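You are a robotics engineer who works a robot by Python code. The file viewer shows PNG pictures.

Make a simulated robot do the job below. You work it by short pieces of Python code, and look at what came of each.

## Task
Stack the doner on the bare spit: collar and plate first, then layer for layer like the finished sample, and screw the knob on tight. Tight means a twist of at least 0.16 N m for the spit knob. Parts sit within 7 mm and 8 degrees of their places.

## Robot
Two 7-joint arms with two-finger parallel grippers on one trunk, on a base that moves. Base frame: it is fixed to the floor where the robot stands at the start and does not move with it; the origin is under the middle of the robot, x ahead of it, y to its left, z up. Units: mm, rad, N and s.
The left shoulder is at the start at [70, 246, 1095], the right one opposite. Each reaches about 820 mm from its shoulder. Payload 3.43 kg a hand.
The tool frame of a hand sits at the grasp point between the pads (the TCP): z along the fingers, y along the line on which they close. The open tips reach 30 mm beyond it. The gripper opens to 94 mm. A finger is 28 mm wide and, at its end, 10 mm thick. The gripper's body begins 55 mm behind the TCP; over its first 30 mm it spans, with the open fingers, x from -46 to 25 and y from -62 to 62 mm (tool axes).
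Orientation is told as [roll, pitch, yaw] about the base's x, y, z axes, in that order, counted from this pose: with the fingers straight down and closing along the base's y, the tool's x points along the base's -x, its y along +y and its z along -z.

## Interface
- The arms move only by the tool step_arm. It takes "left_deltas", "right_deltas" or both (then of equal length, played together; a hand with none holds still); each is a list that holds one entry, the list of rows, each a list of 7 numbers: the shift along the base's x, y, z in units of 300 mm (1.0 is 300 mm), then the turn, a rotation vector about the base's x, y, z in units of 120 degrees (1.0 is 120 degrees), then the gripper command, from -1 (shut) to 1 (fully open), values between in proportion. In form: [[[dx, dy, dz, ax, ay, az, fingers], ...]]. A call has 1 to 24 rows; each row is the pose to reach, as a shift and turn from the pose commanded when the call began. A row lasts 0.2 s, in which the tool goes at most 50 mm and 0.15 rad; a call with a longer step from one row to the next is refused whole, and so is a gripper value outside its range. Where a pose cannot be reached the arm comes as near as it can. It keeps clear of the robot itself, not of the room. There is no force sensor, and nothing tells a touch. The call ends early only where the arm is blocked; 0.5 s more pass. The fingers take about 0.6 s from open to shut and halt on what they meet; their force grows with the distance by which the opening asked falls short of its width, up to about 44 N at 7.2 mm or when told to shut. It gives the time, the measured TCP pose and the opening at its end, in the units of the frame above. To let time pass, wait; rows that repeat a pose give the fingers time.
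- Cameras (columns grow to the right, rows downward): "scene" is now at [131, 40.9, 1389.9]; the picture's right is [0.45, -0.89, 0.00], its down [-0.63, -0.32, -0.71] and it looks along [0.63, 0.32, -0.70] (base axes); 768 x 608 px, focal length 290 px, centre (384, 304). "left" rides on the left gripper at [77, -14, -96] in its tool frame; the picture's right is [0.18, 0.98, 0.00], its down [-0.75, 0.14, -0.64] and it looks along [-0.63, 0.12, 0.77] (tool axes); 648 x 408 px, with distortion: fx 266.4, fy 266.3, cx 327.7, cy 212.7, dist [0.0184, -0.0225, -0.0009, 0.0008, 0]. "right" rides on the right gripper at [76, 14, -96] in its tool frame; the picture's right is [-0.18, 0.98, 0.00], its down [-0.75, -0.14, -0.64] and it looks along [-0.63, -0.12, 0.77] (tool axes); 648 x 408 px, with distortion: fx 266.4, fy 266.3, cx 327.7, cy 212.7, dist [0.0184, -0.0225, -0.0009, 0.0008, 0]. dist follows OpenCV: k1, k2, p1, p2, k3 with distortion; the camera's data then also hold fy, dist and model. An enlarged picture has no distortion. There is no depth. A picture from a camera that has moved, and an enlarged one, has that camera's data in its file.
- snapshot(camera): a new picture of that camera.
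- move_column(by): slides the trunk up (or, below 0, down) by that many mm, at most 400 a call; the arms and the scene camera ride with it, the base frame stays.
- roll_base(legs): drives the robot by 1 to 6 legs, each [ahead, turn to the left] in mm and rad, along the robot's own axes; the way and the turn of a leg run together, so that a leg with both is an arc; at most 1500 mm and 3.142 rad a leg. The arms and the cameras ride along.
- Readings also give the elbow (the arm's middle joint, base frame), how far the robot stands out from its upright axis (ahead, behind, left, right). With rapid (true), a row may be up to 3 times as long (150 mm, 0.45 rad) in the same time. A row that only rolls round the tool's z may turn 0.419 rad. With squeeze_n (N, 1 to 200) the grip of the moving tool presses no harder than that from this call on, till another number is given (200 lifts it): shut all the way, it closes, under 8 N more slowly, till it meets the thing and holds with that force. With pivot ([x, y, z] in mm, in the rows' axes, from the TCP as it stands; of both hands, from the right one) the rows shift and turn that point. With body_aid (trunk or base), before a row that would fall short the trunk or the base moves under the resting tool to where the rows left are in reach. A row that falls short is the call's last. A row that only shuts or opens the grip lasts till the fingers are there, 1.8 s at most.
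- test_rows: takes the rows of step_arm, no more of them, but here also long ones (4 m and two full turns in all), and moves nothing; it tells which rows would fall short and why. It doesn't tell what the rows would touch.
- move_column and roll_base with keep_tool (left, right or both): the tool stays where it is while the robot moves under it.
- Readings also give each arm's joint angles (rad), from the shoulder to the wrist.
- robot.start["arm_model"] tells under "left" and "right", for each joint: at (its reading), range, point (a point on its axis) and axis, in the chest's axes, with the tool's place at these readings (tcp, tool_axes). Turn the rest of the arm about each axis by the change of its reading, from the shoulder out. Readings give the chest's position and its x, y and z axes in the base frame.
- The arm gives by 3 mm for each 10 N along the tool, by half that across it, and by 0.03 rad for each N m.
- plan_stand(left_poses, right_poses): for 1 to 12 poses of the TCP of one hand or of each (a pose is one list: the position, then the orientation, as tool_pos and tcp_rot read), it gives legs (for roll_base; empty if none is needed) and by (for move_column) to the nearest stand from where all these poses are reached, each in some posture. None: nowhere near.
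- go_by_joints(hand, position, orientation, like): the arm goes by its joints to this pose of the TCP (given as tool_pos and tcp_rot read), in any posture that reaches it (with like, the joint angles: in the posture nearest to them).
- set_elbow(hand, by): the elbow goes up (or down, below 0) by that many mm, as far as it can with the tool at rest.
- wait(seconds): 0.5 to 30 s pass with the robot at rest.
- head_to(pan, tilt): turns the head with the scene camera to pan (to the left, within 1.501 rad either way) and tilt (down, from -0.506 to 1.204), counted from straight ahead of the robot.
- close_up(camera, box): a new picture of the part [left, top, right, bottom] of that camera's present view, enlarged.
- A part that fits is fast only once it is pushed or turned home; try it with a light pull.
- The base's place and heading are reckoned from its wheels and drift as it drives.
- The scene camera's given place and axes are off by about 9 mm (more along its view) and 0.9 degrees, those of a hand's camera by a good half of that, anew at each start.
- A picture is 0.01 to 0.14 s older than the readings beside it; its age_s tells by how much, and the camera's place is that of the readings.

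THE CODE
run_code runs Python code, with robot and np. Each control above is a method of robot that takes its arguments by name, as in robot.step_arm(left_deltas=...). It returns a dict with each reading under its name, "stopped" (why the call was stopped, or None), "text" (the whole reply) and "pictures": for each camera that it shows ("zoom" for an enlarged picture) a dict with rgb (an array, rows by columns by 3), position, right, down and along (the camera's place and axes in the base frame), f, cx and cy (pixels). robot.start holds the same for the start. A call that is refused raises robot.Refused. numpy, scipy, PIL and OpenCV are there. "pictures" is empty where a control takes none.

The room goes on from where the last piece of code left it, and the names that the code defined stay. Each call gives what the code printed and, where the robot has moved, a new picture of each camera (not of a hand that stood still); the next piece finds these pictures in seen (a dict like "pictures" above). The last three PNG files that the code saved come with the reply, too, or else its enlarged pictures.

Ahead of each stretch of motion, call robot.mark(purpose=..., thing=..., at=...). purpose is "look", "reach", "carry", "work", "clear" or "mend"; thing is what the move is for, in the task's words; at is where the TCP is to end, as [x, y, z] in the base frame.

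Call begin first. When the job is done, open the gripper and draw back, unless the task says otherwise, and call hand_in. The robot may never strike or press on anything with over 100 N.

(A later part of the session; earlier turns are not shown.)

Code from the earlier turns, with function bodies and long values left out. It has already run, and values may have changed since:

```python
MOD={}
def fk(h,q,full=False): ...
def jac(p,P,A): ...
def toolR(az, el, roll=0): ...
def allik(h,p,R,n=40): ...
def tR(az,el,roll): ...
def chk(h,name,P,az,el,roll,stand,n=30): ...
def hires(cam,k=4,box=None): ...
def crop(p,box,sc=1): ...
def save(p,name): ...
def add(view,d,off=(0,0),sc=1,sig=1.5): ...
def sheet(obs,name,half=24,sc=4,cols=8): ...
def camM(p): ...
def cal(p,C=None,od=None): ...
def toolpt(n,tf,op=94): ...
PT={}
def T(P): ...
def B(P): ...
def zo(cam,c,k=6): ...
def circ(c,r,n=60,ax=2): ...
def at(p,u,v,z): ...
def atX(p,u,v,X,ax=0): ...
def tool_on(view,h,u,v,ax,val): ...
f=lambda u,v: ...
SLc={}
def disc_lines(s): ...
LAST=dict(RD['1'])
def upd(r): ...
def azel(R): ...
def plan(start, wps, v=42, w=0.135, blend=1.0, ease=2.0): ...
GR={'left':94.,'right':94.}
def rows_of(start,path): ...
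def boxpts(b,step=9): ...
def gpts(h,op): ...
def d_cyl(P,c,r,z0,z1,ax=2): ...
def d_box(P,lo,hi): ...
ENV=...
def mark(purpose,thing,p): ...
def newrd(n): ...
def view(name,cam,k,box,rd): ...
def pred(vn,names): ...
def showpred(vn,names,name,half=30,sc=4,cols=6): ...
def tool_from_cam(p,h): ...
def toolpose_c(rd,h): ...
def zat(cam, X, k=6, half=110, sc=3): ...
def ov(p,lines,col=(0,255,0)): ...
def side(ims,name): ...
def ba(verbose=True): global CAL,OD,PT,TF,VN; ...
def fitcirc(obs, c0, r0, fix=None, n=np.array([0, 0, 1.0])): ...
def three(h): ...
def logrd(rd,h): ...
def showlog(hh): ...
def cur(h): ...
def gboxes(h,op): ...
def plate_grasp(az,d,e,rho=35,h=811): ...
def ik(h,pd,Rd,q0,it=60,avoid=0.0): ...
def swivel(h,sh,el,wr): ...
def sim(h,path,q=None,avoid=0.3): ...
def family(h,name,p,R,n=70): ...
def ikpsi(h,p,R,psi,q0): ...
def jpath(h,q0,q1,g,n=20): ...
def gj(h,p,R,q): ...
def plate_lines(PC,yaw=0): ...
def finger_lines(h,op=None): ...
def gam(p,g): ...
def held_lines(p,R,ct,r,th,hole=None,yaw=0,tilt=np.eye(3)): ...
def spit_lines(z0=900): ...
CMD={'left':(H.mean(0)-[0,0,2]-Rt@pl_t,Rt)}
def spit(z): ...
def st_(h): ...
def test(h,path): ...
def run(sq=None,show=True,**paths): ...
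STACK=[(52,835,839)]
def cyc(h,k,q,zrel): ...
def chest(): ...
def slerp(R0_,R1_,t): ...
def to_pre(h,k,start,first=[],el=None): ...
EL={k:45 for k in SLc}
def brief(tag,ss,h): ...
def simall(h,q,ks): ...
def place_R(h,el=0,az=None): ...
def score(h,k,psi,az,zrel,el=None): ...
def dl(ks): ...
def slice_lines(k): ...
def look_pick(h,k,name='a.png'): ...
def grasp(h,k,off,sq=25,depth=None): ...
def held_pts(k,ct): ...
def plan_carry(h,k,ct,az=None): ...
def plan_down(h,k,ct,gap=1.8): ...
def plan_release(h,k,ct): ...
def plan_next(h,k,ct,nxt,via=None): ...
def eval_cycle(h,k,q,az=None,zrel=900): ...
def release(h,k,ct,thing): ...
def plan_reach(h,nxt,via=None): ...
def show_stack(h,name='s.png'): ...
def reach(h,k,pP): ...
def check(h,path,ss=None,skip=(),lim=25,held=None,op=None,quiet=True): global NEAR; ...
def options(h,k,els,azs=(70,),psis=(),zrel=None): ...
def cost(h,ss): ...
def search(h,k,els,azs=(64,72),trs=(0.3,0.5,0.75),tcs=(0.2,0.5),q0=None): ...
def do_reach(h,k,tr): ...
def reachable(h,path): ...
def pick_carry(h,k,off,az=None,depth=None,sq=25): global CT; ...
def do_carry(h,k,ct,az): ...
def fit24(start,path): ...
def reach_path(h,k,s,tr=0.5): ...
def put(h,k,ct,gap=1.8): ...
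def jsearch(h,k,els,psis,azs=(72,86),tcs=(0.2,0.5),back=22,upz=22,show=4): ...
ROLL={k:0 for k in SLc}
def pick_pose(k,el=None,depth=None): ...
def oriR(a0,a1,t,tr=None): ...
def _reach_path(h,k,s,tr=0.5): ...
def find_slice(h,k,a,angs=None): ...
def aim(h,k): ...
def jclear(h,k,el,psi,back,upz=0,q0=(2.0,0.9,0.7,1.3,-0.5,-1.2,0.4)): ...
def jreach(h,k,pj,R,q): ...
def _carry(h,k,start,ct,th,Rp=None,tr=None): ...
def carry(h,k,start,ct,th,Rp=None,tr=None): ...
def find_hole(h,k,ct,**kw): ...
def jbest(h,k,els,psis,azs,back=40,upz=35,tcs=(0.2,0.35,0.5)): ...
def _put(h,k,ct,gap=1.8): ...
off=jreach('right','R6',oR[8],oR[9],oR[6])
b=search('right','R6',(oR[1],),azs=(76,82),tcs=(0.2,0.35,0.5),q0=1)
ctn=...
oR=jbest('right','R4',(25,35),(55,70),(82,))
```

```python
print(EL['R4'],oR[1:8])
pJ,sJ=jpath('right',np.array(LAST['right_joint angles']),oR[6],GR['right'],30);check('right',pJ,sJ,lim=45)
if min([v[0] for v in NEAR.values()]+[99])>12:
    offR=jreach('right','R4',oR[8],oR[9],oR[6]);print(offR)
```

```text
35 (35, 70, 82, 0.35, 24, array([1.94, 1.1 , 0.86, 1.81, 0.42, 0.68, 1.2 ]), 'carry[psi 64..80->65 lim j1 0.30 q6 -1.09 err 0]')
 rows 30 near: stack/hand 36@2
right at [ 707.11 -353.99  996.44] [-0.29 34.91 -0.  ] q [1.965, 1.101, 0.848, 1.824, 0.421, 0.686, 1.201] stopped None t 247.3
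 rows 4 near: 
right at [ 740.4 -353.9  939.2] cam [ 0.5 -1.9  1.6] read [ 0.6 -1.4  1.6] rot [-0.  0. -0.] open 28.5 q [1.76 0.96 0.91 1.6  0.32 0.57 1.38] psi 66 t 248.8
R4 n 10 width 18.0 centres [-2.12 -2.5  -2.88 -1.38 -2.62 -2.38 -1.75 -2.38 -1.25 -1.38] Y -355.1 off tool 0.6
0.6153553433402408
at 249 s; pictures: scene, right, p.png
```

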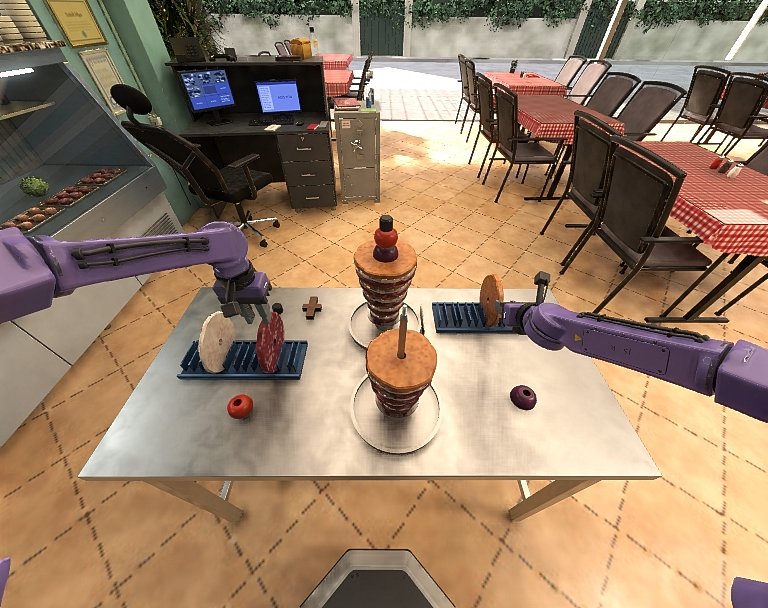

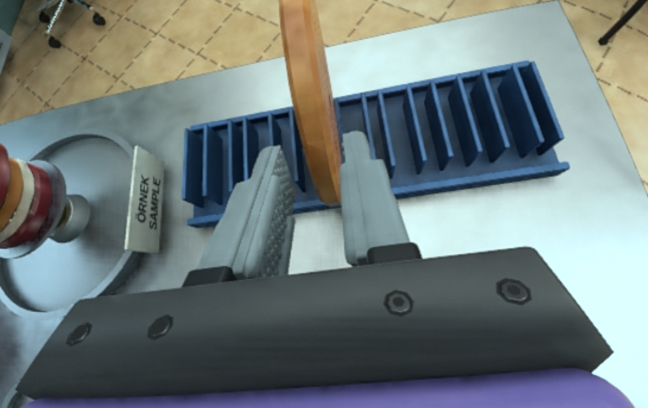

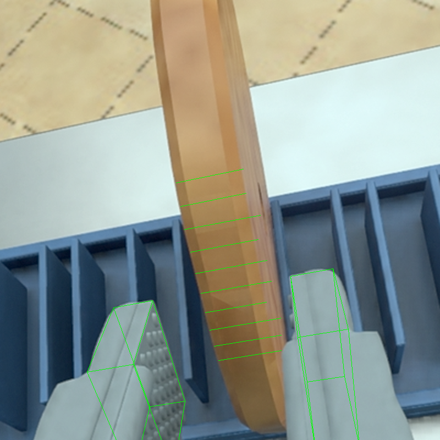

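```python
off=aim('left','L6')
b=search('left','L6',(EL['L6'],),azs=(80,86),tcs=(0.2,0.35,0.5),q0=1)
ctn=pick_carry('left','L6',off,az=b[3],depth=25,sq=40);print(ctn)
```

```text
L6 n 15 width 15.8 centres [-0.88 -1.   -0.88 -1.   -1.   -0.75 -0.75 -0.75 -0.88 -0.88 -0.88 -0.88 -0.88 -0.88 -0.75] Y 260.3 off tool -0.1
1.07 85 None 86 0.35 1 24 reach[psi 48..49->48 lim j1 0.84 q6 -1.25 err 0] carry[psi 48..82->80 lim j1 0.49 q6 -1.33 err 0]
1.08 85 None 86 0.5 1 23 reach[psi 48..49->48 lim j1 0.84 q6 -1.25 err 0] carry[psi 48..82->80 lim j1 0.39 q6 -1.32 err 0]
1.09 85 None 86 0.2 1 24 reach[psi 48..49->48 lim j1 0.84 q6 -1.25 err 0] carry[psi 48..82->79 lim j1 0.49 q6 -1.32 err 0]
1.12 85 None 80 0.35 1 24 reach[psi 48..49->48 lim j1 0.84 q6 -1.25 err 0] carry[psi 48..83->83 lim j4 0.39 q6 -1.32 err 0]
 rows 5 near: L6/hand 6@2
left at [677.2 261.1 949.8] cam [ 1.  -1.1  2.2] read [-0.1  0.3  1.4] rot [-0.5  0.2 -0. ] open 15.3 q [ 2.04  0.58  0.63  1.37 -0.7  -1.16  0.79] psi 47 t 250.9
 rows 24 near: spit/held 21@18
carry[psi 47..82->80 lim j1 0.47 q6 -1.31 err 0]
down[psi 79..80->79 lim j4 0.51 q6 -0.75 err 0]
left at [ 541.6   21.4 1162. ] cam [-0.3  0.6  0.9] read [1.4 0.9 1.4] rot [ 0.4  0.  -0. ] open 15.3 q [ 1.79  1.03  1.23  2.    0.49 -0.67 -0.17] psi 80 t 256.2
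L6 hole r 9.1 score 11.2 in hand [ 1.05 -0.   83.65] off spit [-1.04 -0.22]
[ 1.05 -0.   83.65]
at 256 s; pictures: scene, left, p.png, a.png
```

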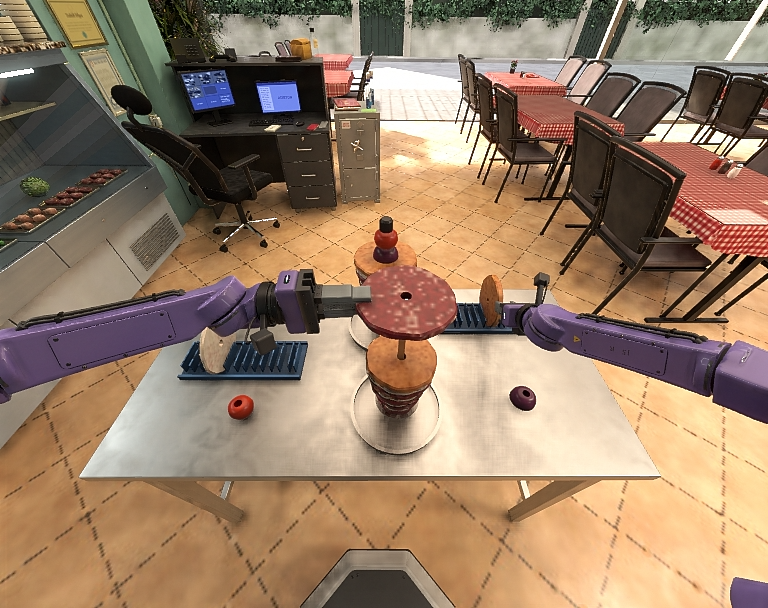

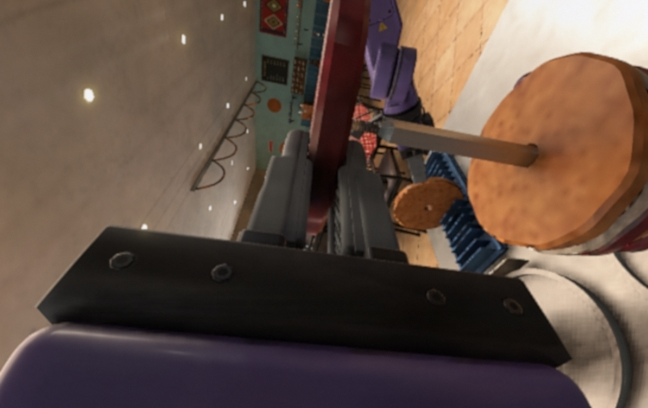

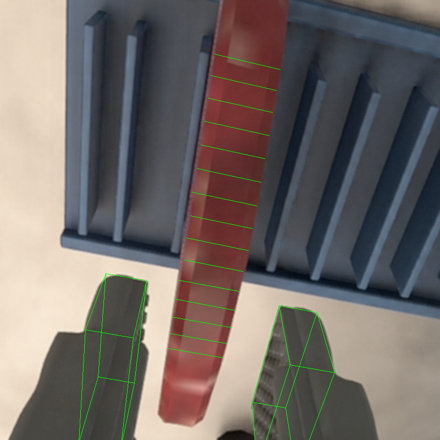

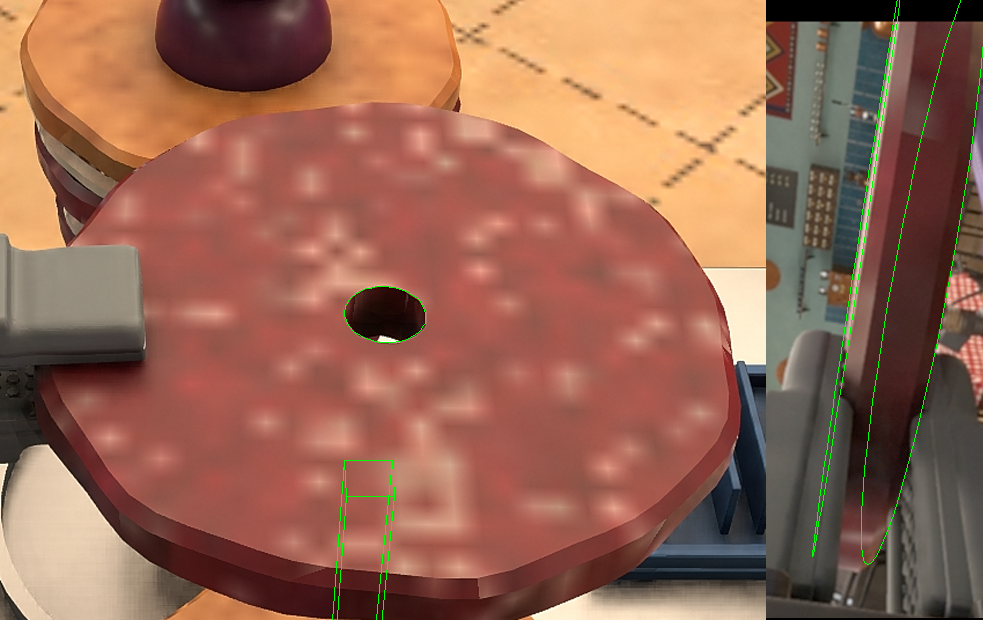

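```python
ok=put('left','L6',ctn);show_stack('left');print(ok,STACK[-1])
ROLL['L3']=180
print(SLc['L3'])
for el,psi,back in [(85,48,45),(80,50,45),(75,50,45),(85,48,100)]:
    jclear('left','L3',el,psi,back)
```

```text
rows 10 near: stack/hand 2@9
left at [ 538.2   84.4 1032.6] cam [-0.8 -0.1  2.6] read [-0.7  0.1  1.4] rot [0.2 0.  0.4] open 23.4 q [ 1.51  1.11  1.17  1.89  0.53 -0.9  -0.38] psi 77 t 260.3
True (79, 1005, 1021)
{'c': array([684.5, 398.9, 866.6]), 'R': 79, 'th': 10, 'col': 'w'}
85 48 45 [ 2.27  0.76  0.47  1.28 -0.53 -1.36  0.52] 0.0
 rows 30 near: stack/hand 38@0, L3/hand 39@27
   min z 966
80 50 45 [ 2.39  0.84  0.4   1.45 -0.66 -1.22  0.54] 0.0
 rows 30 near: stack/hand 38@0
   min z 970
75 50 45 [ 2.52  0.88  0.29  1.6  -0.78 -1.06  0.56] 0.0
 rows 30 near: stack/hand 38@0
   min z 970
85 48 100 [ 2.39  0.74  0.44  1.27 -0.44 -1.48  0.54] 0.0
 rows 30 near: stack/hand 38@0
   min z 993
at 260 s; pictures: scene, left, s.png
```

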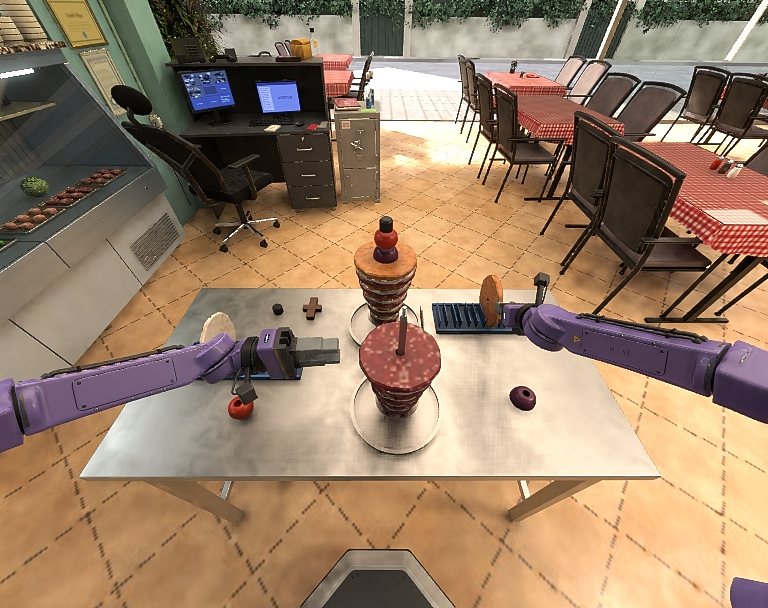

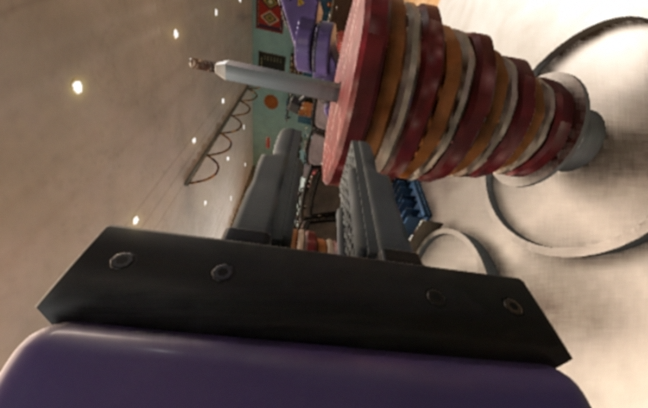

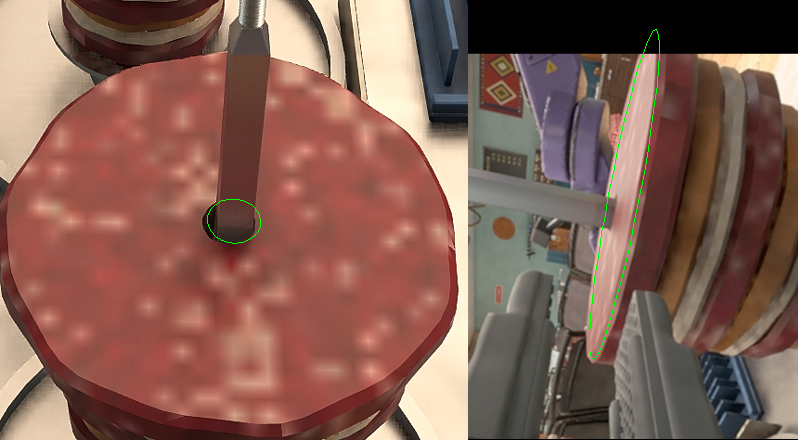

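```python
pj,R,q=jclear('left','L3',85,48,70)
off=jreach('left','L3',pj,R,q)
b=search('left','L3',(EL['L3'],),azs=(80,86),tcs=(0.2,0.35,0.5),q0=1)
```

```text
85 48 70 [ 2.33  0.75  0.45  1.28 -0.49 -1.42  0.53] 0.0
 rows 30 near: stack/hand 38@0
   min z 979
left at [ 667.08  399.48 1062.92] [ -1.62  84.98 178.27] q [2.346, 0.716, 0.4, 1.267, -0.435, -1.395, 0.497] stopped None t 262.4
 rows 5 near: 
left at [673.5 398.9 992.6] cam [-1.7 -0.7 -1.6] read [ 0.2 -0.4 -1.9] rot [-0.1 -0.   0.1] open 23.4 q [ 2.2   0.7   0.39  1.25 -0.49 -1.22  0.43] psi 41 t 263.8
L3 n 10 width 12.8 centres [-1.5  -1.5  -1.5  -1.62 -1.5  -1.5  -1.38 -1.38 -1.38 -1.25] Y 398.8 off tool 0.6
1.26 85 None 86 0.35 1 23 reach[psi 40..41->40 lim j1 0.76 q6 -1.22 err 0] carry[psi 40..82->72 lim j1 0.26 q6 -1.21 err 0]
1.31 85 None 86 0.2 1 24 reach[psi 40..41->40 lim j1 0.76 q6 -1.22 err 0] carry[psi 40..82->71 lim j1 0.27 q6 -1.19 err 0]
1.99 85 None 80 0.2 1 24 reach[psi 40..41->40 lim j1 0.76 q6 -1.22 err 0] carry[psi 40..84->76 lim j1 0.20 q6 -1.20 err 0]
2.26 85 None 80 0.35 1 23 reach[psi 40..41->40 lim j1 0.76 q6 -1.22 err 0] carry[psi 40..84->76 lim j1 0.17 q6 -1.20 err 0]
at 264 s; pictures: scene, left, p.png
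```

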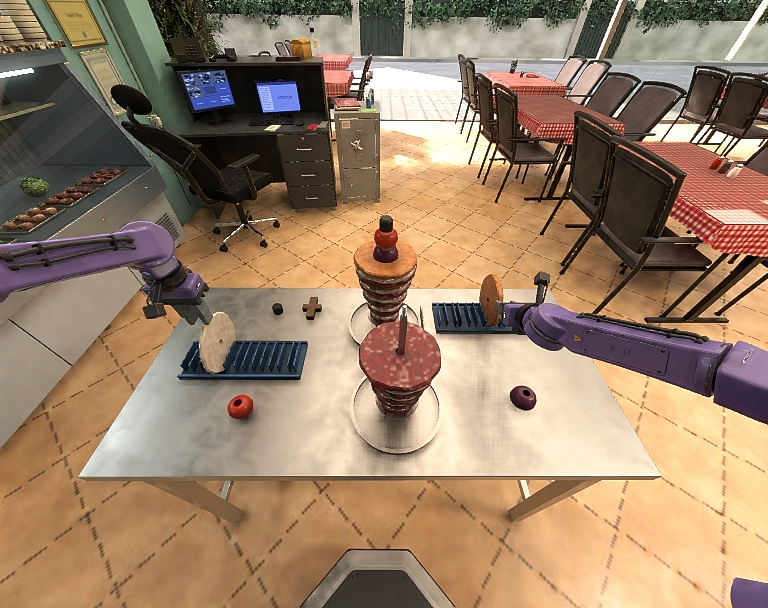

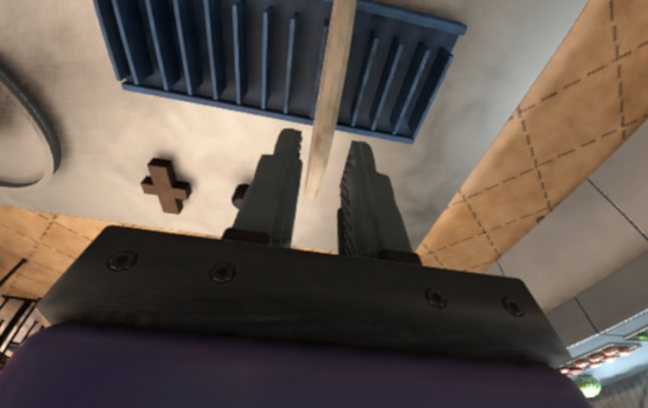

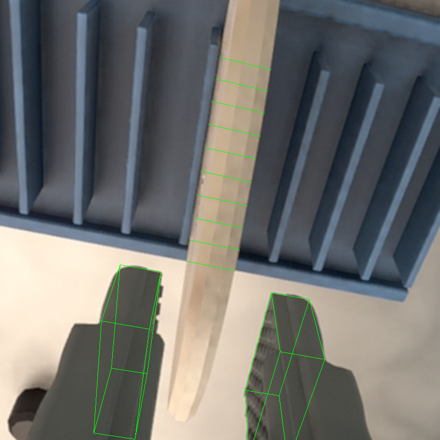

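```python
ctn=pick_carry('left','L3',off,az=b[3],depth=21,sq=40);print(ctn)
```

```text
rows 5 near: L3/hand 5@2
left at [676.9 399.5 953.8] cam [ 0.7 -1.   0.6] read [-1.  -1.   0.3] rot [-0.   0.   0.1] open 9.4 q [ 2.1   0.7   0.42  1.22 -0.53 -1.15  0.41] psi 41 t 265.7
 rows 23 near: 
carry[psi 41..83->73 lim j1 0.27 q6 -1.22 err 0]
down[psi 72..73->72 lim j4 0.50 q6 -0.80 err 0]
left at [ 541.3   25.4 1159. ] cam [-0.3 -0.7  0.2] read [-0.3  0.6 -0.2] rot [0.3 0.  0.1] open 9.4 q [ 2.01  0.99  0.97  2.01  0.74 -0.72 -0.34] psi 72 t 270.7
L3 hole r 9.1 score 11.3 in hand [ 1.65 -0.   87.2 ] off spit [-1.67  0.18]
[ 1.65 -0.   87.2 ]
at 271 s; pictures: scene, left, a.png
```

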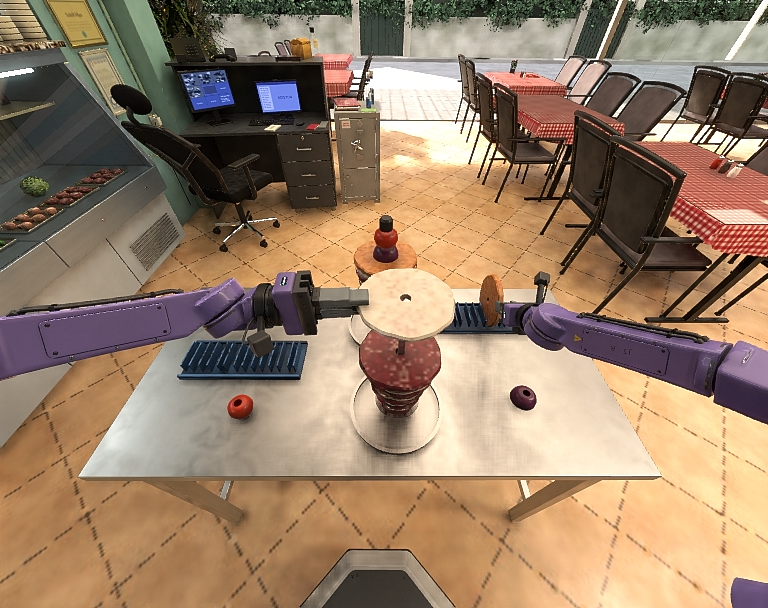

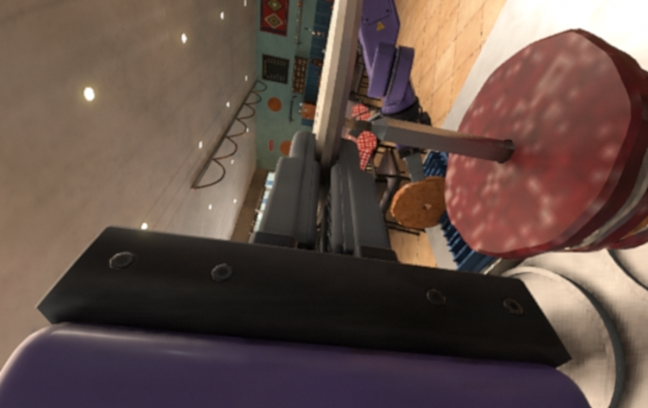

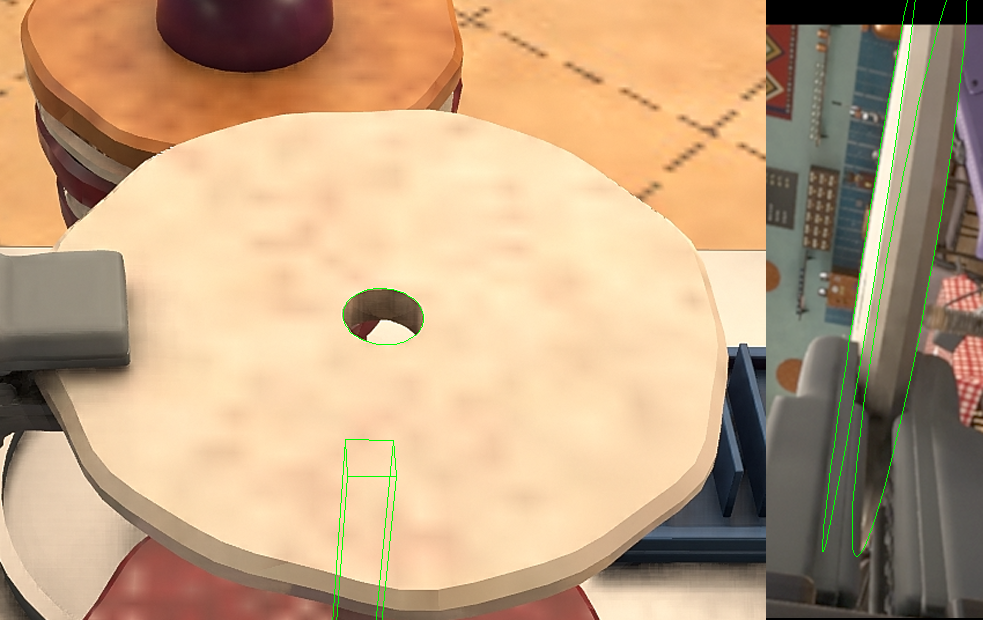

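```python
ok=put('left','L3',ctn);show_stack('left');print(ok,STACK[-1])
a=zat('scene',T(PT['tomato'])-[0,0,20],6,(110,110),3)
b_=zat('scene',T(PT['onion'])-[0,0,15],6,(110,110),3)
c_=zat('scene',np.array([814,-35,1095.]),6,(150,180),2)
side([ov(a,[]),ov(b_,[])],'t.png');ov(c_,[]).save('c.png')
```

```text
rows 9 near: stack/hand 2@8
left at [ 538.8   84.4 1045.6] cam [-0.1 -2.4  1.2] read [-0.2 -2.6  0.8] rot [0.  0.2 0.1] open 17.3 q [ 1.77  1.06  0.91  1.91  0.72 -0.94 -0.47] psi 70 t 274.6
True (79, 1021, 1031)
at 275 s; pictures: scene, left, s.png, t.png, c.png
```

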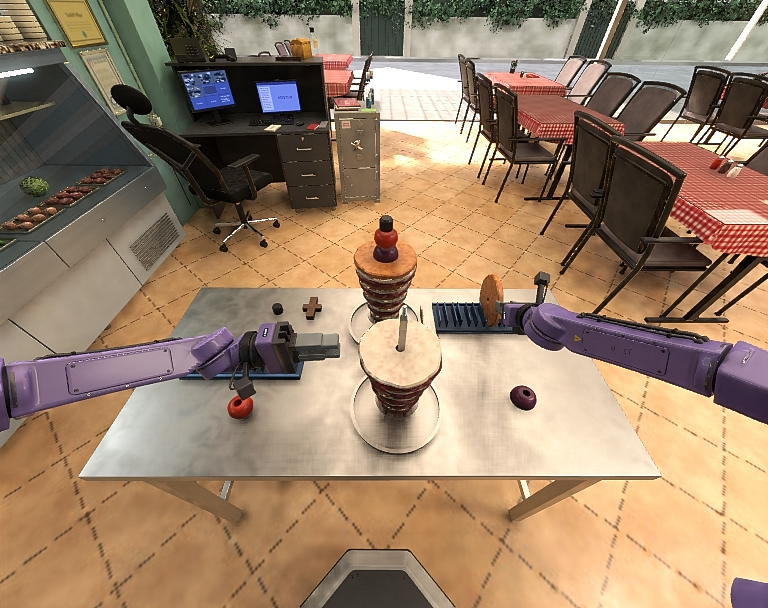

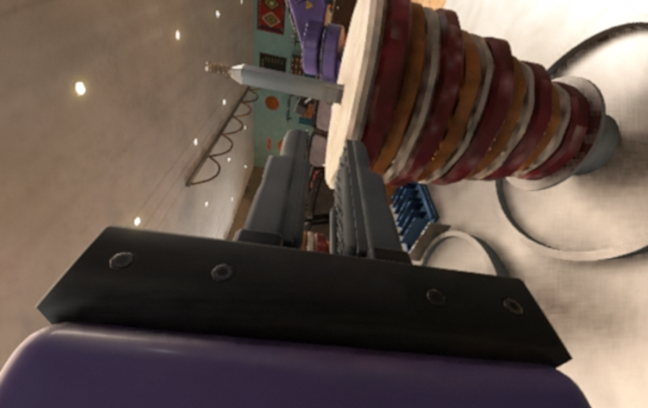

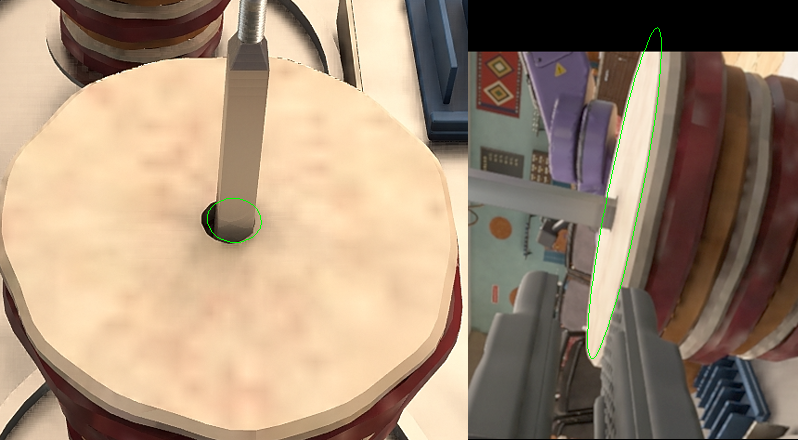

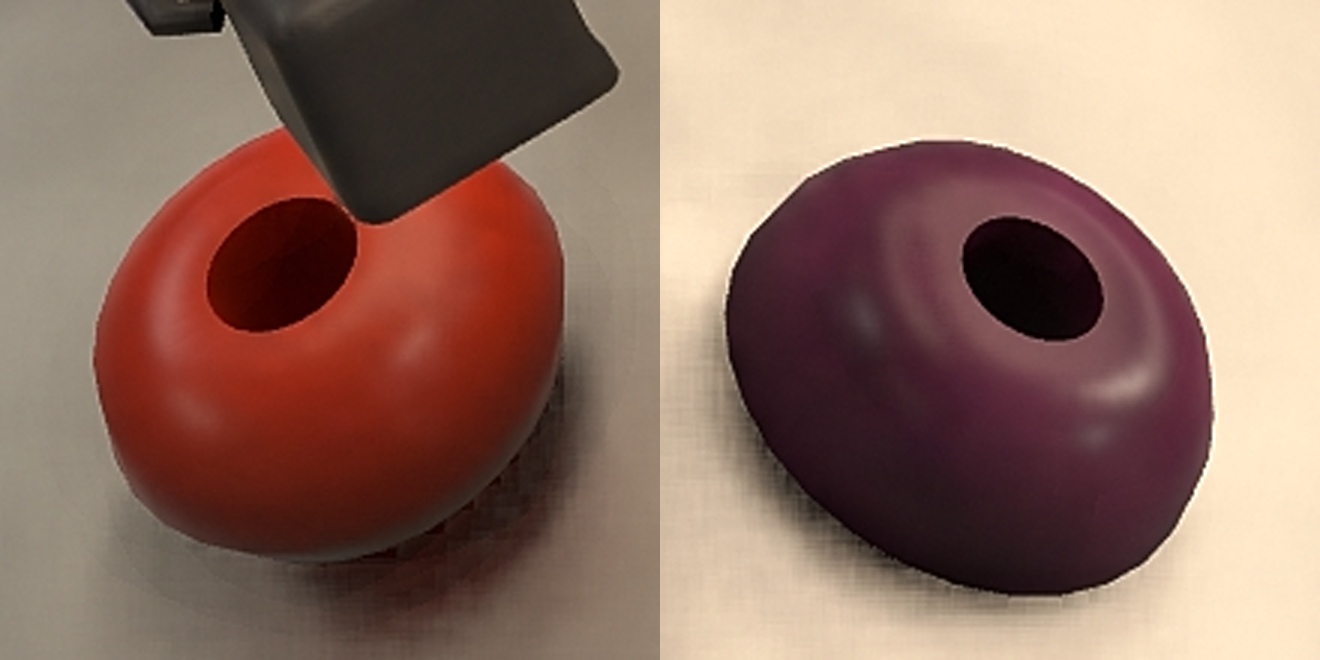

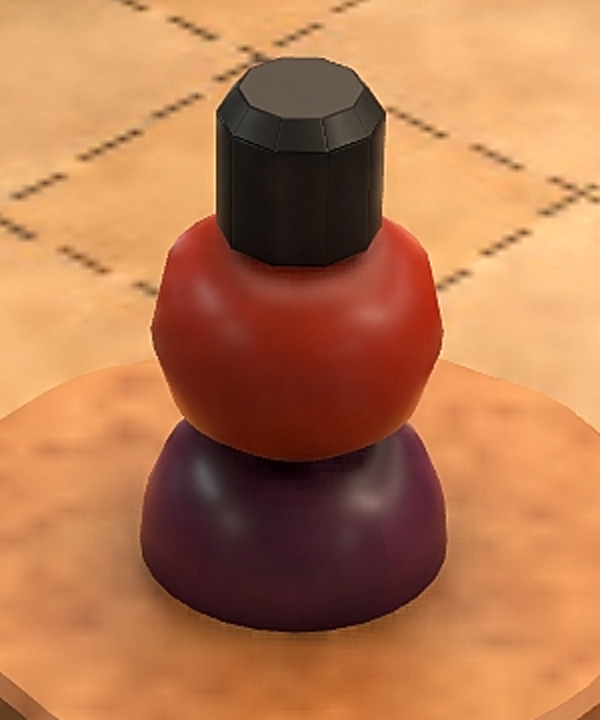

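```python
print(MOD['left']['rg'],MOD['right']['rg'])
print({k:LAST[k] for k in LAST if 'ctool' not in k})
TC=np.r_[T(PT['tomato'])[:2],802.0];print(TC)
for az in(-97,-80,-60,-40):
    R=toolR(az,33,0);family('left','pick %d'%az,TC-R[:,2]*19,R,n=40)
for az in(-97,-80,-60):
    R=toolR(az,33,0);family('left','place %d'%az,spit(1180)-R[:,2]*19,R,n=40)
```

```text
[[-1.15  2.97]
 [-0.4   2.57]
 [-2.57  2.57]
 [ 0.03  2.51]
 [-2.86  2.86]
 [-2.86  2.86]
 [-3.    3.  ]] [[-1.15  2.97]
 [-0.4   2.57]
 [-2.57  2.57]
 [ 0.03  2.51]
 [-2.86  2.86]
 [-2.86  2.86]
 [-3.    3.  ]]
{'stopped': None, 'text': 'time_s: 3.3\nleft_tool_pos: [184.0, 590.1, 1126.4]\nleft_tcp_rot: [0.0, -0.001, 0.415]\nleft_opening: 94.0\nleft_joint angles: [2.962, -0.19, -0.902, 1.878, 0.726, -1.559, -0.503]\nleft_elbow: [110.5, 267.2, 1375.9]\nright_tool_pos: [701.8, -108.6, 1014.5]\nright_tcp_rot: [0.001, 0.0, 0.415]\nright_opening: 94.0\nright_joint angles: [2.672, 0.173, -0.187, 1.567, 0.278, -1.274, 0.145]\nright_elbow: [398.4, -173.6, 1335.3]\ntrunk travel left (down, up): [-675.0, 165.0]\nrobot x, y, heading: [70.7, 16.6, 0.414]\nstands out: [574.0, 272.0, 543.0, 430.0]\nchest position: [71.4, 15.7, 1095.0]\nchest axes: [[0.9151, 0.4032, -0.0001], [-0.4032, 0.9151, 0.0], [0.0001, 0.0, 1.0]]\nhead pan, tilt: [0.002, 0.782]', 'time_s': 274.6, 'left_tool_pos': [457.4, 296.0, 1046.4], 'left_tcp_rot': [-1.57, 0.003, 0.496], 'left_opening': 17.3, 'left_joint angles': [1.768, 1.065, 0.906, 1.908, 0.721, -0.935, -0.473], 'left_elbow': [87.3, 554.9, 1207.6], 'right_tool_pos': [821.4, -19.3, 940.8], 'right_tcp_rot': [0.0, 0.96, -2.718], 'right_opening': 28.5, 'right_joint angles': [1.744, 0.965, 0.925, 1.6, 0.314, 0.571, 1.368], 'right_elbow': [494.5, -314.4, 1207.9], 'trunk travel left (down, up)': [-775.0,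 65.0], 'robot x, y, heading': [70.7, 16.6, 0.414], 'stands out': [706.0, 272.0, 566.0, 547.0], 'chest position': [72.6, 15.1, 1193.8], 'chest axes': [[0.9151, 0.4031, -0.0002], [-0.4031, 0.9151, 0.0], [0.0002, 0.0001, 1.0]], 'head pan, tilt': [0.002, 0.782], "left joints allow a turn about the tool's z of": [3.316, -3.665], "right joints allow a turn about the tool's z of": [2.618, -5.236]}
[538.59 315.67 802.  ]
pick -97
   psi  -23 [ 1.61  0.35 -0.36  1.1   1.68 -1.86  0.89] [ 415.  336. 1177.]
   psi   26 [ 1.61  0.82  0.37  1.1   0.72 -1.51  1.06] [ 353.  431. 1174.]
   psi   47 [ 1.42  0.99  0.82  1.1   0.33 -1.49  1.24] [ 319.  458. 1148.]
   psi   84 [ 0.76  1.06  1.93  1.1  -0.24 -1.65  1.59] [ 268.  467. 1080.]
   psi  -21 [ 1.62  0.37 -0.33  1.1  -2.66  1.83  2.88] [ 413.  341. 1178.]
   psi   36 [ 1.54  0.9   0.56  1.1   2.81  1.49 -2.87] [ 337.  445. 1163.]
   psi   83 [ 0.77  1.06  1.91  1.1   1.92  1.65 -2.54] [ 269.  467. 1081.]
pick -80
   psi   -2 [ 1.77  0.59 -0.14  1.34  1.39 -1.44  0.78] [ 384.  393. 1213.]
   psi   21 [ 1.77  0.86  0.16  1.34  0.92 -1.24  0.89] [ 341.  444. 1204.]
   psi   42 [ 1.62  1.08  0.55  1.34  0.47 -1.14  1.09] [ 297.  477. 1177.]
   psi   63 [ 1.15  1.24  1.27  1.34  0.04 -1.16  1.35] [ 254.  493. 1135.]
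   psi  -16 [ 1.73  0.43 -0.31  1.34 -2.41  1.61  2.96] [ 406.  356. 1207.]
   psi   17 [ 1.78  0.81  0.1   1.34 -2.84  1.27 -2.98] [ 349.  436. 1207.]
   psi   49 [ 1.51  1.15  0.75  1.34  2.84  1.14 -2.58] [ 282.  484. 1164.]
   psi   72 [ 0.8   1.24  1.72  1.34  2.34  1.2  -2.33] [ 237.  494. 1113.]
pick -60
   psi  -23 [ 1.78  0.35 -0.4   1.61  2.07 -1.55  0.67] [ 413.  338. 1223.]
   psi   12 [ 1.91  0.8  -0.08  1.61  1.41 -1.06  0.59] [ 345.  437. 1233.]
   psi   49 [ 1.69  1.28  0.55  1.61  0.47 -0.73  0.97] [ 246.  502. 1180.]
   psi   93 [ 2.95  2.   -0.26  1.61 -0.65 -0.92  1.78] [ 150.  490. 1064.]
   psi   -9 [ 1.85  0.52 -0.28  1.6  -2.09  1.35  2.98] [ 391.  379. 1234.]
   psi   24 [ 1.91  0.96  0.05  1.6  -2.49  0.92 -2.98] [ 314.  464. 1222.]
   psi   63 [ 1.02  1.39  1.35  1.6   2.83  0.71 -2.27] [ 211.  509. 1147.]
   psi   93 [ 2.95  2.   -0.26  1.6   2.01  0.92 -1.85] [ 150.  490. 1063.]
pick -40
   psi   -2 [ 1.93  0.6  -0.24  1.83  2.12 -1.19  0.38] [ 377.  396. 1249.]
   psi   30 [ 2.    1.06  0.01  1.83  1.61 -0.71  0.21] [ 288.  480. 1227.]
   psi   55 [ 1.69  1.42  0.55  1.83  0.94 -0.36  0.42] [ 210.  513. 1176.]
   psi   80 [ 2.73  1.83 -0.26  1.83 -0.52 -0.3   1.59] [ 140.  507. 1107.]
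   psi   27 [ 2.    1.02 -0.01  1.83 -1.87  0.75  2.97] [ 297.  475. 1230.]
   psi   52 [ 1.8   1.38  0.42  1.83 -2.29  0.39 -2.98] [ 218.  511. 1183.]
   psi   76 [ 2.81  1.78 -0.38  1.83  2.71  0.28 -1.88] [ 150.  511. 1119.]
place -97
   psi  -20 [ 2.79 -0.38  0.04  1.73  1.91 -1.68  1.57] [ 264.  120. 1435.]
   psi    2 [ 2.74 -0.08  0.26  1.73  1.48 -1.35  1.53] [ 283.  199. 1448.]
   psi   28 [ 2.6   0.26  0.54  1.73  0.93 -1.05  1.67] [ 313.  287. 1424.]
   psi   71 [ 2.08  0.65  1.24  1.73 -0.11 -0.95  2.34] [ 367.  380. 1306.]
   psi   12 [ 2.7   0.06  0.36  1.73 -2.53  1.22 -2.25] [ 294.  234. 1443.]
   psi   65 [ 2.18  0.61  1.11  1.73  2.68  0.93 -1.4 ] [ 360.  373. 1327.]
   psi   95 [ 1.65  0.67  1.75  1.73  1.97  1.16 -1.06] [ 389.  385. 1218.]
   psi  116 [ 1.31  0.56  2.17  1.73  1.54  1.44 -1.  ] [ 400.  360. 1143.]
place -80
   psi   14 [ 2.82  0.12  0.41  1.94  1.29 -0.83  1.5 ] [ 261.  251. 1460.]
   psi   36 [ 2.65  0.41  0.64  1.94  0.68 -0.58  1.79] [ 295.  327. 1423.]
   psi   58 [ 2.37  0.64  0.98  1.94 -0.17 -0.54  2.43] [ 330.  382. 1358.]
   psi   82 [ 1.91  0.77  1.49  1.94 -0.79 -0.77  2.98] [ 363.  408. 1267.]
   psi  112 [ 1.32  0.66  2.14  1.94 -1.11 -1.23 -2.98] [ 387.  384. 1148.]
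   psi   37 [ 2.63  0.43  0.67  1.94 -2.82  0.57 -1.59] [ 298.  333. 1419.]
   psi   75 [ 2.06  0.75  1.32  1.94  2.15  0.68 -0.64] [ 353.  404. 1297.]
   psi  101 [ 1.51  0.73  1.92  1.94  1.55  1.05 -0.49] [ 381.  400. 1190.]
place -60
   psi   23 [ 2.86  0.27  0.58  2.12  1.18 -0.23  1.48] [ 248.  292. 1459.]
   psi   55 [ 2.44  0.65  1.    2.12 -1.27 -0.37 -2.6 ] [ 316.  383. 1372.]
   psi   93 [ 1.66  0.76  1.79  2.12 -1.5  -0.99 -2.42] [ 374.  406. 1220.]
   psi   25 [ 2.84  0.31  0.6   2.12 -2.18  0.2  -1.68] [ 253.  300. 1455.]
   psi   47 [2.58 0.57 0.86 2.12 1.96 0.23 0.24] [ 299.  365. 1401.]
   psi   68 [2.21 0.74 1.24 2.12 1.46 0.58 0.36] [ 339.  402. 1324.]
   psi   96 [1.59 0.75 1.86 2.12 1.08 1.04 0.17] [ 377.  404. 1207.]
at 275 s; pictures: none, as the robot has not moved
```

```python
def side_carry(h,start,ct,hb,Rp,lift=45):
    # ct: object centre in the tool; hb: its height over the object's bottom
    p0,R0,_=start;c0=p0+R0@ct;ch=spit(1144+12+hb);sg=1 if h=='left' else -1
    c1=c0+[0,0,lift];d=(c0-ch)*[1,1,0];d/=np.linalg.norm(d)
    c2=ch+d*150+[0,0,2];c3=ch+d*50+[0,0,8]
    R2=slerp(R0,Rp,0.8)
    return plan(start,[(c1-R0@ct,R0,0,24),(c2-R2@ct,R2,0,44),(c3-Rp@ct,Rp,0,42),(ch-Rp@ct,Rp,0,26)],blend=1.0)
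def side_reach(h,start,g,R,op,back=62):
    p0,R0,g0=start;pre=g-R[:,2]*back+[0,0,6]
    p1=p0-R0[:,2]*50
    return plan(start,[(p1,slerp(R0,R,0.08),g0,36),(pre-R[:,2]*40+[0,0,45],R,op,44),(pre,R,op,28)],blend=1.0)
ctT=np.array([-2,0,19.])
res=[]
for el in(33,38):
  for azp in(-90,-80,-70):
    R=toolR(azp,el,0);g=TC-R@ctT
    p0=side_reach('left',st_('left'),g,R,78);s0=sim('left',p0);s1=sim('left',plan(p0[-1],[(g,R,78,20)]),s0[-1]['q'])
    for azq in(-97,-88,-80):
        Rp=toolR(azq,el,0);p2=side_carry('left',(g,R,0),ctT,21.5,Rp);s2=sim('left',p2,s1[-1]['q'])
        s3=sim('left',plan(p2[-1],[(spit(1100)-Rp@ctT,Rp,0,30)]),s2[-1]['q'])
        print(el,azp,azq,'%.2f'%cost('left',s0+s1+s2+s3),len(p0),len(p2),brief('reach',s0+s1,'left'),brief('carry',s2+s3,'left'),s3[-1]['q'])
```

```text
33 -90 -97 1.71 18 18 reach[psi 33..70->33 lim j4 0.60 q6 -1.63 err 0] carry[psi 34..51->42 lim j1 0.31 q6 -1.35 err 0] [ 2.34  0.4   0.69  1.78  0.61 -0.81  1.62]
33 -90 -88 2.02 18 18 reach[psi 33..70->33 lim j4 0.60 q6 -1.63 err 0] carry[psi 34..51->43 lim j1 0.23 q6 -1.35 err 0] [ 2.38  0.45  0.69  1.89  0.57 -0.59  1.62]
33 -90 -80 2.97 18 18 reach[psi 33..70->33 lim j4 0.60 q6 -1.63 err 0] carry[psi 34..52->44 lim j1 0.16 q6 -1.35 err 0] [ 2.41  0.48  0.71  1.99  0.53 -0.38  1.63]
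33 -80 -97 1.76 18 18 reach[psi 41..71->41 lim j4 0.59 q6 -1.40 err 0] carry[psi 41..59->48 lim j1 0.35 q6 -1.14 err 0] [ 2.27  0.47  0.78  1.78  0.44 -0.78  1.73]
33 -80 -88 1.84 18 18 reach[psi 41..71->41 lim j4 0.59 q6 -1.40 err 0] carry[psi 41..60->49 lim j1 0.27 q6 -1.14 err 0] [ 2.32  0.51  0.77  1.89  0.37 -0.56  1.76]
33 -80 -80 2.59 18 18 reach[psi 41..71->41 lim j4 0.59 q6 -1.40 err 0] carry[psi 41..61->49 lim j1 0.19 q6 -1.14 err 0] [ 2.35  0.53  0.77  1.99  0.29 -0.36  1.82]
33 -70 -97 2.03 19 18 reach[psi 48..79->48 lim j4 0.57 q6 -1.24 err 0] carry[psi 48..71->56 lim j1 0.45 q6 -1.08 err 0] [ 2.18  0.54  0.9   1.78  0.22 -0.77  1.88]
33 -70 -88 2.11 19 18 reach[psi 48..79->48 lim j4 0.57 q6 -1.24 err 0] carry[psi 48..73->56 lim j1 0.38 q6 -0.93 err 0] [ 2.22  0.59  0.89  1.89  0.09 -0.55  1.97]
33 -70 -80 2.23 19 18 reach[psi 48..79->48 lim j4 0.57 q6 -1.24 err 0] carry[psi 48..75->55 lim j1 0.32 q6 -0.92 err 0] [ 2.27  0.6   0.87  1.99 -0.05 -0.35  2.11]
38 -90 -97 1.66 18 18 reach[psi 36..70->36 lim j4 0.59 q6 -1.51 err 0] carry[psi 36..50->40 lim j1 0.29 q6 -1.23 err 0] [ 2.38  0.36  0.69  1.76  0.52 -0.82  1.74]
38 -90 -88 2.17 18 18 reach[psi 36..70->36 lim j4 0.59 q6 -1.51 err 0] carry[psi 36..50->40 lim j1 0.21 q6 -1.23 err 0] [ 2.43  0.4   0.68  1.87  0.48 -0.61  1.77]
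38 -90 -80 3.07 18 18 reach[psi 36..70->36 lim j4 0.59 q6 -1.51 err 0] carry[psi 35..51->40 lim j1 0.14 q6 -1.23 err 0] [ 2.47  0.41  0.68  1.96  0.44 -0.42  1.81]
38 -80 -97 1.84 19 18 reach[psi 45..76->45 lim j4 0.58 q6 -1.35 err 0] carry[psi 45..61->48 lim j1 0.36 q6 -1.14 err 0] [ 2.29  0.45  0.8   1.76  0.3  -0.79  1.88]
38 -80 -88 1.92 19 18 reach[psi 45..76->45 lim j4 0.58 q6 -1.35 err 0] carry[psi 45..62->47 lim j1 0.28 q6 -1.03 err 0] [ 2.35  0.48  0.78  1.87  0.22 -0.59  1.95]
38 -80 -80 2.48 19 18 reach[psi 45..76->45 lim j4 0.58 q6 -1.35 err 0] carry[psi 43..62->46 lim j1 0.21 q6 -1.03 err 0] [ 2.4   0.48  0.77  1.96  0.14 -0.41  2.05]
38 -70 -97 2.15 19 18 reach[psi 52..83->52 lim j4 0.55 q6 -1.22 err 0] carry[psi 52..73->56 lim j1 0.48 q6 -1.12 err 0] [ 2.19  0.53  0.94  1.76  0.06 -0.8   2.06]
38 -70 -88 2.22 19 18 reach[psi 52..83->52 lim j4 0.55 q6 -1.22 err 0] carry[psi 52..75->56 lim j1 0.42 q6 -0.99 err 0] [ 2.24  0.56  0.92  1.87 -0.07 -0.6   2.18]
38 -70 -80 2.31 19 18 reach[psi 52..83->52 lim j4 0.55 q6 -1.22 err 0] carry[psi 52..77->54 lim j1 0.37 q6 -0.88 err 0] [ 2.3   0.56  0.88  1.96 -0.22 -0.42  2.35]
at 275 s; pictures: none, as the robot has not moved
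```

```python
RTo=toolR(-85,33,0);gT=TC-RTo@ctT
p0=side_reach('left',st_('left'),gT,RTo,78);ss=check('left',p0,lim=40);print(brief('reach',ss,'left'))
check('left',plan(p0[-1],[(gT,RTo,78,20)]),sim('left',plan(p0[-1],[(gT,RTo,78,20)]),ss[-1]['q']),lim=40)
check('left',p0,lim=40)
if min([v[0] for v in NEAR.values()]+[99])>12 and reachable('left',p0):
    mark("reach","tomato",gT);run(left=p0)
    a=zat('left',TC,2,(220,200),1.5)
    side([ov(gam(a,0.8),[circ(TC+[0,0,21.6],9.2),circ(TC,28)]+finger_lines('left'))],'p.png')
```

```text
rows 18 near: tomato/hand 33@17
reach[psi 39..70->39 lim j4 0.59 q6 -1.51 err 0]
 rows 6 near: table/hand 6@5, tomato/hand 11@4, lrack/hand 31@5
 rows 18 near: tomato/hand 33@17
left at [532.8 382.3 853.8] cam [1.  0.5 0.6] read [0.3 0.  0.4] rot [-0.2  0.   0.2] open 78.4 q [ 1.77  1.09  0.41  1.24  0.53 -1.42  1.2 ] psi 38 t 278.7
at 279 s; pictures: scene, left, p.png
```

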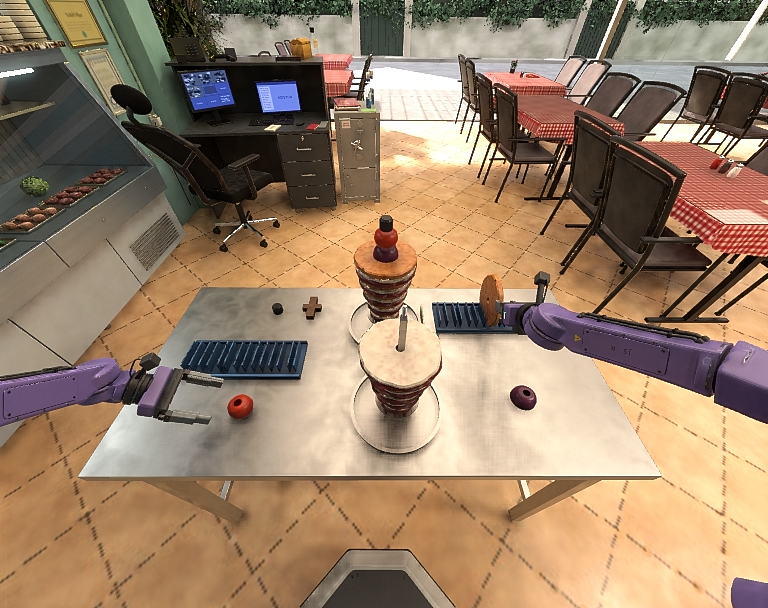

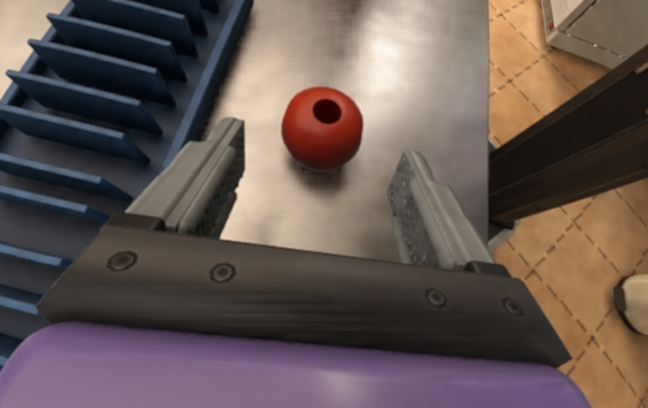

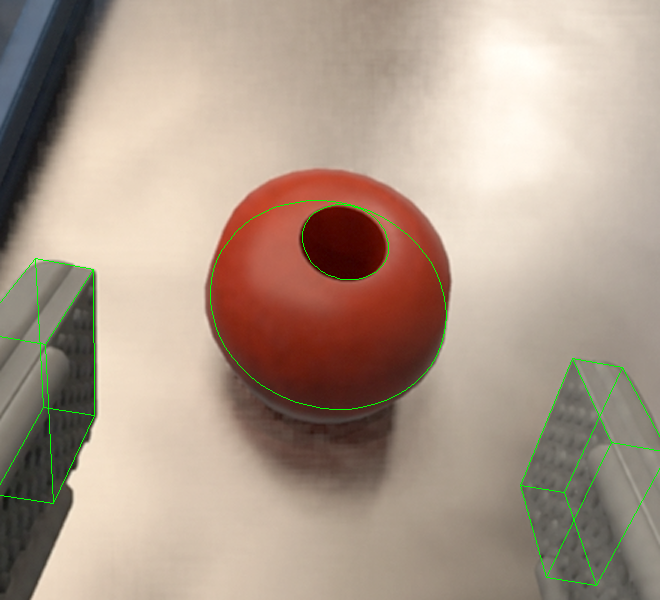

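```python
offR=aim('right','R4')
b=search('right','R4',(EL['R4'],),azs=(76,82),tcs=(0.2,0.35,0.5),q0=1)
ctn=pick_carry('right','R4',offR,az=b[3],depth=21,sq=40);print(ctn)
```

```text
R4 n 9 width 18.2 centres [-2.   -2.75 -2.75 -2.62 -2.88 -2.38 -1.75 -1.25 -1.25] Y -355.1 off tool 0.4
1.20 35 None 82 0.35 1 24 reach[psi 63..66->63 lim j4 0.92 q6 0.47 err 0] carry[psi 63..80->67 lim j1 0.30 q6 -1.09 err 0]
1.56 35 None 82 0.2 1 24 reach[psi 63..66->63 lim j4 0.92 q6 0.47 err 0] carry[psi 63..78->65 lim j1 0.23 q6 -1.10 err 0]
3.04 35 None 76 0.35 1 24 reach[psi 63..66->63 lim j4 0.92 q6 0.47 err 0] carry[psi 63..84->67 lim j1 0.12 q6 -0.92 err 0]
3.33 35 None 82 0.5 1 24 reach[psi 63..66->63 lim j4 0.92 q6 0.47 err 0] carry[psi 63..80->64 lim j1 0.09 q6 -1.09 err 0]
 rows 5 near: R4/hand 6@2
right at [ 772.3 -353.5  916.8] cam [ 0.2 -0.4  0.6] read [-0.1 -1.5  0.3] rot [ 0.1  0.1 -0. ] open 15.6 q [1.65 0.85 0.95 1.41 0.35 0.48 1.41] psi 64 t 280.5
 rows 24 near: 
carry[psi 64..79->72 lim j1 0.25 q6 -1.10 err 0]
down[psi 66..72->66 lim j4 0.47 q6 -0.97 err 0]
right at [ 533.8 -148.3 1162. ] cam [-0.5  0.4  2.8] read [0.4 0.9 1.9] rot [-0.3  0.2  0.1] open 15.6 q [ 2.29  1.19  0.68  2.05  0.68 -0.89 -0.2 ] psi 72 t 285.7
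R4 hole r 9.1 score 12.1 in hand [-2.1   0.   87.95] off spit [0.76 0.35]
[-2.1   0.   87.95]
at 286 s; pictures: scene, right, p.png, a.png
```

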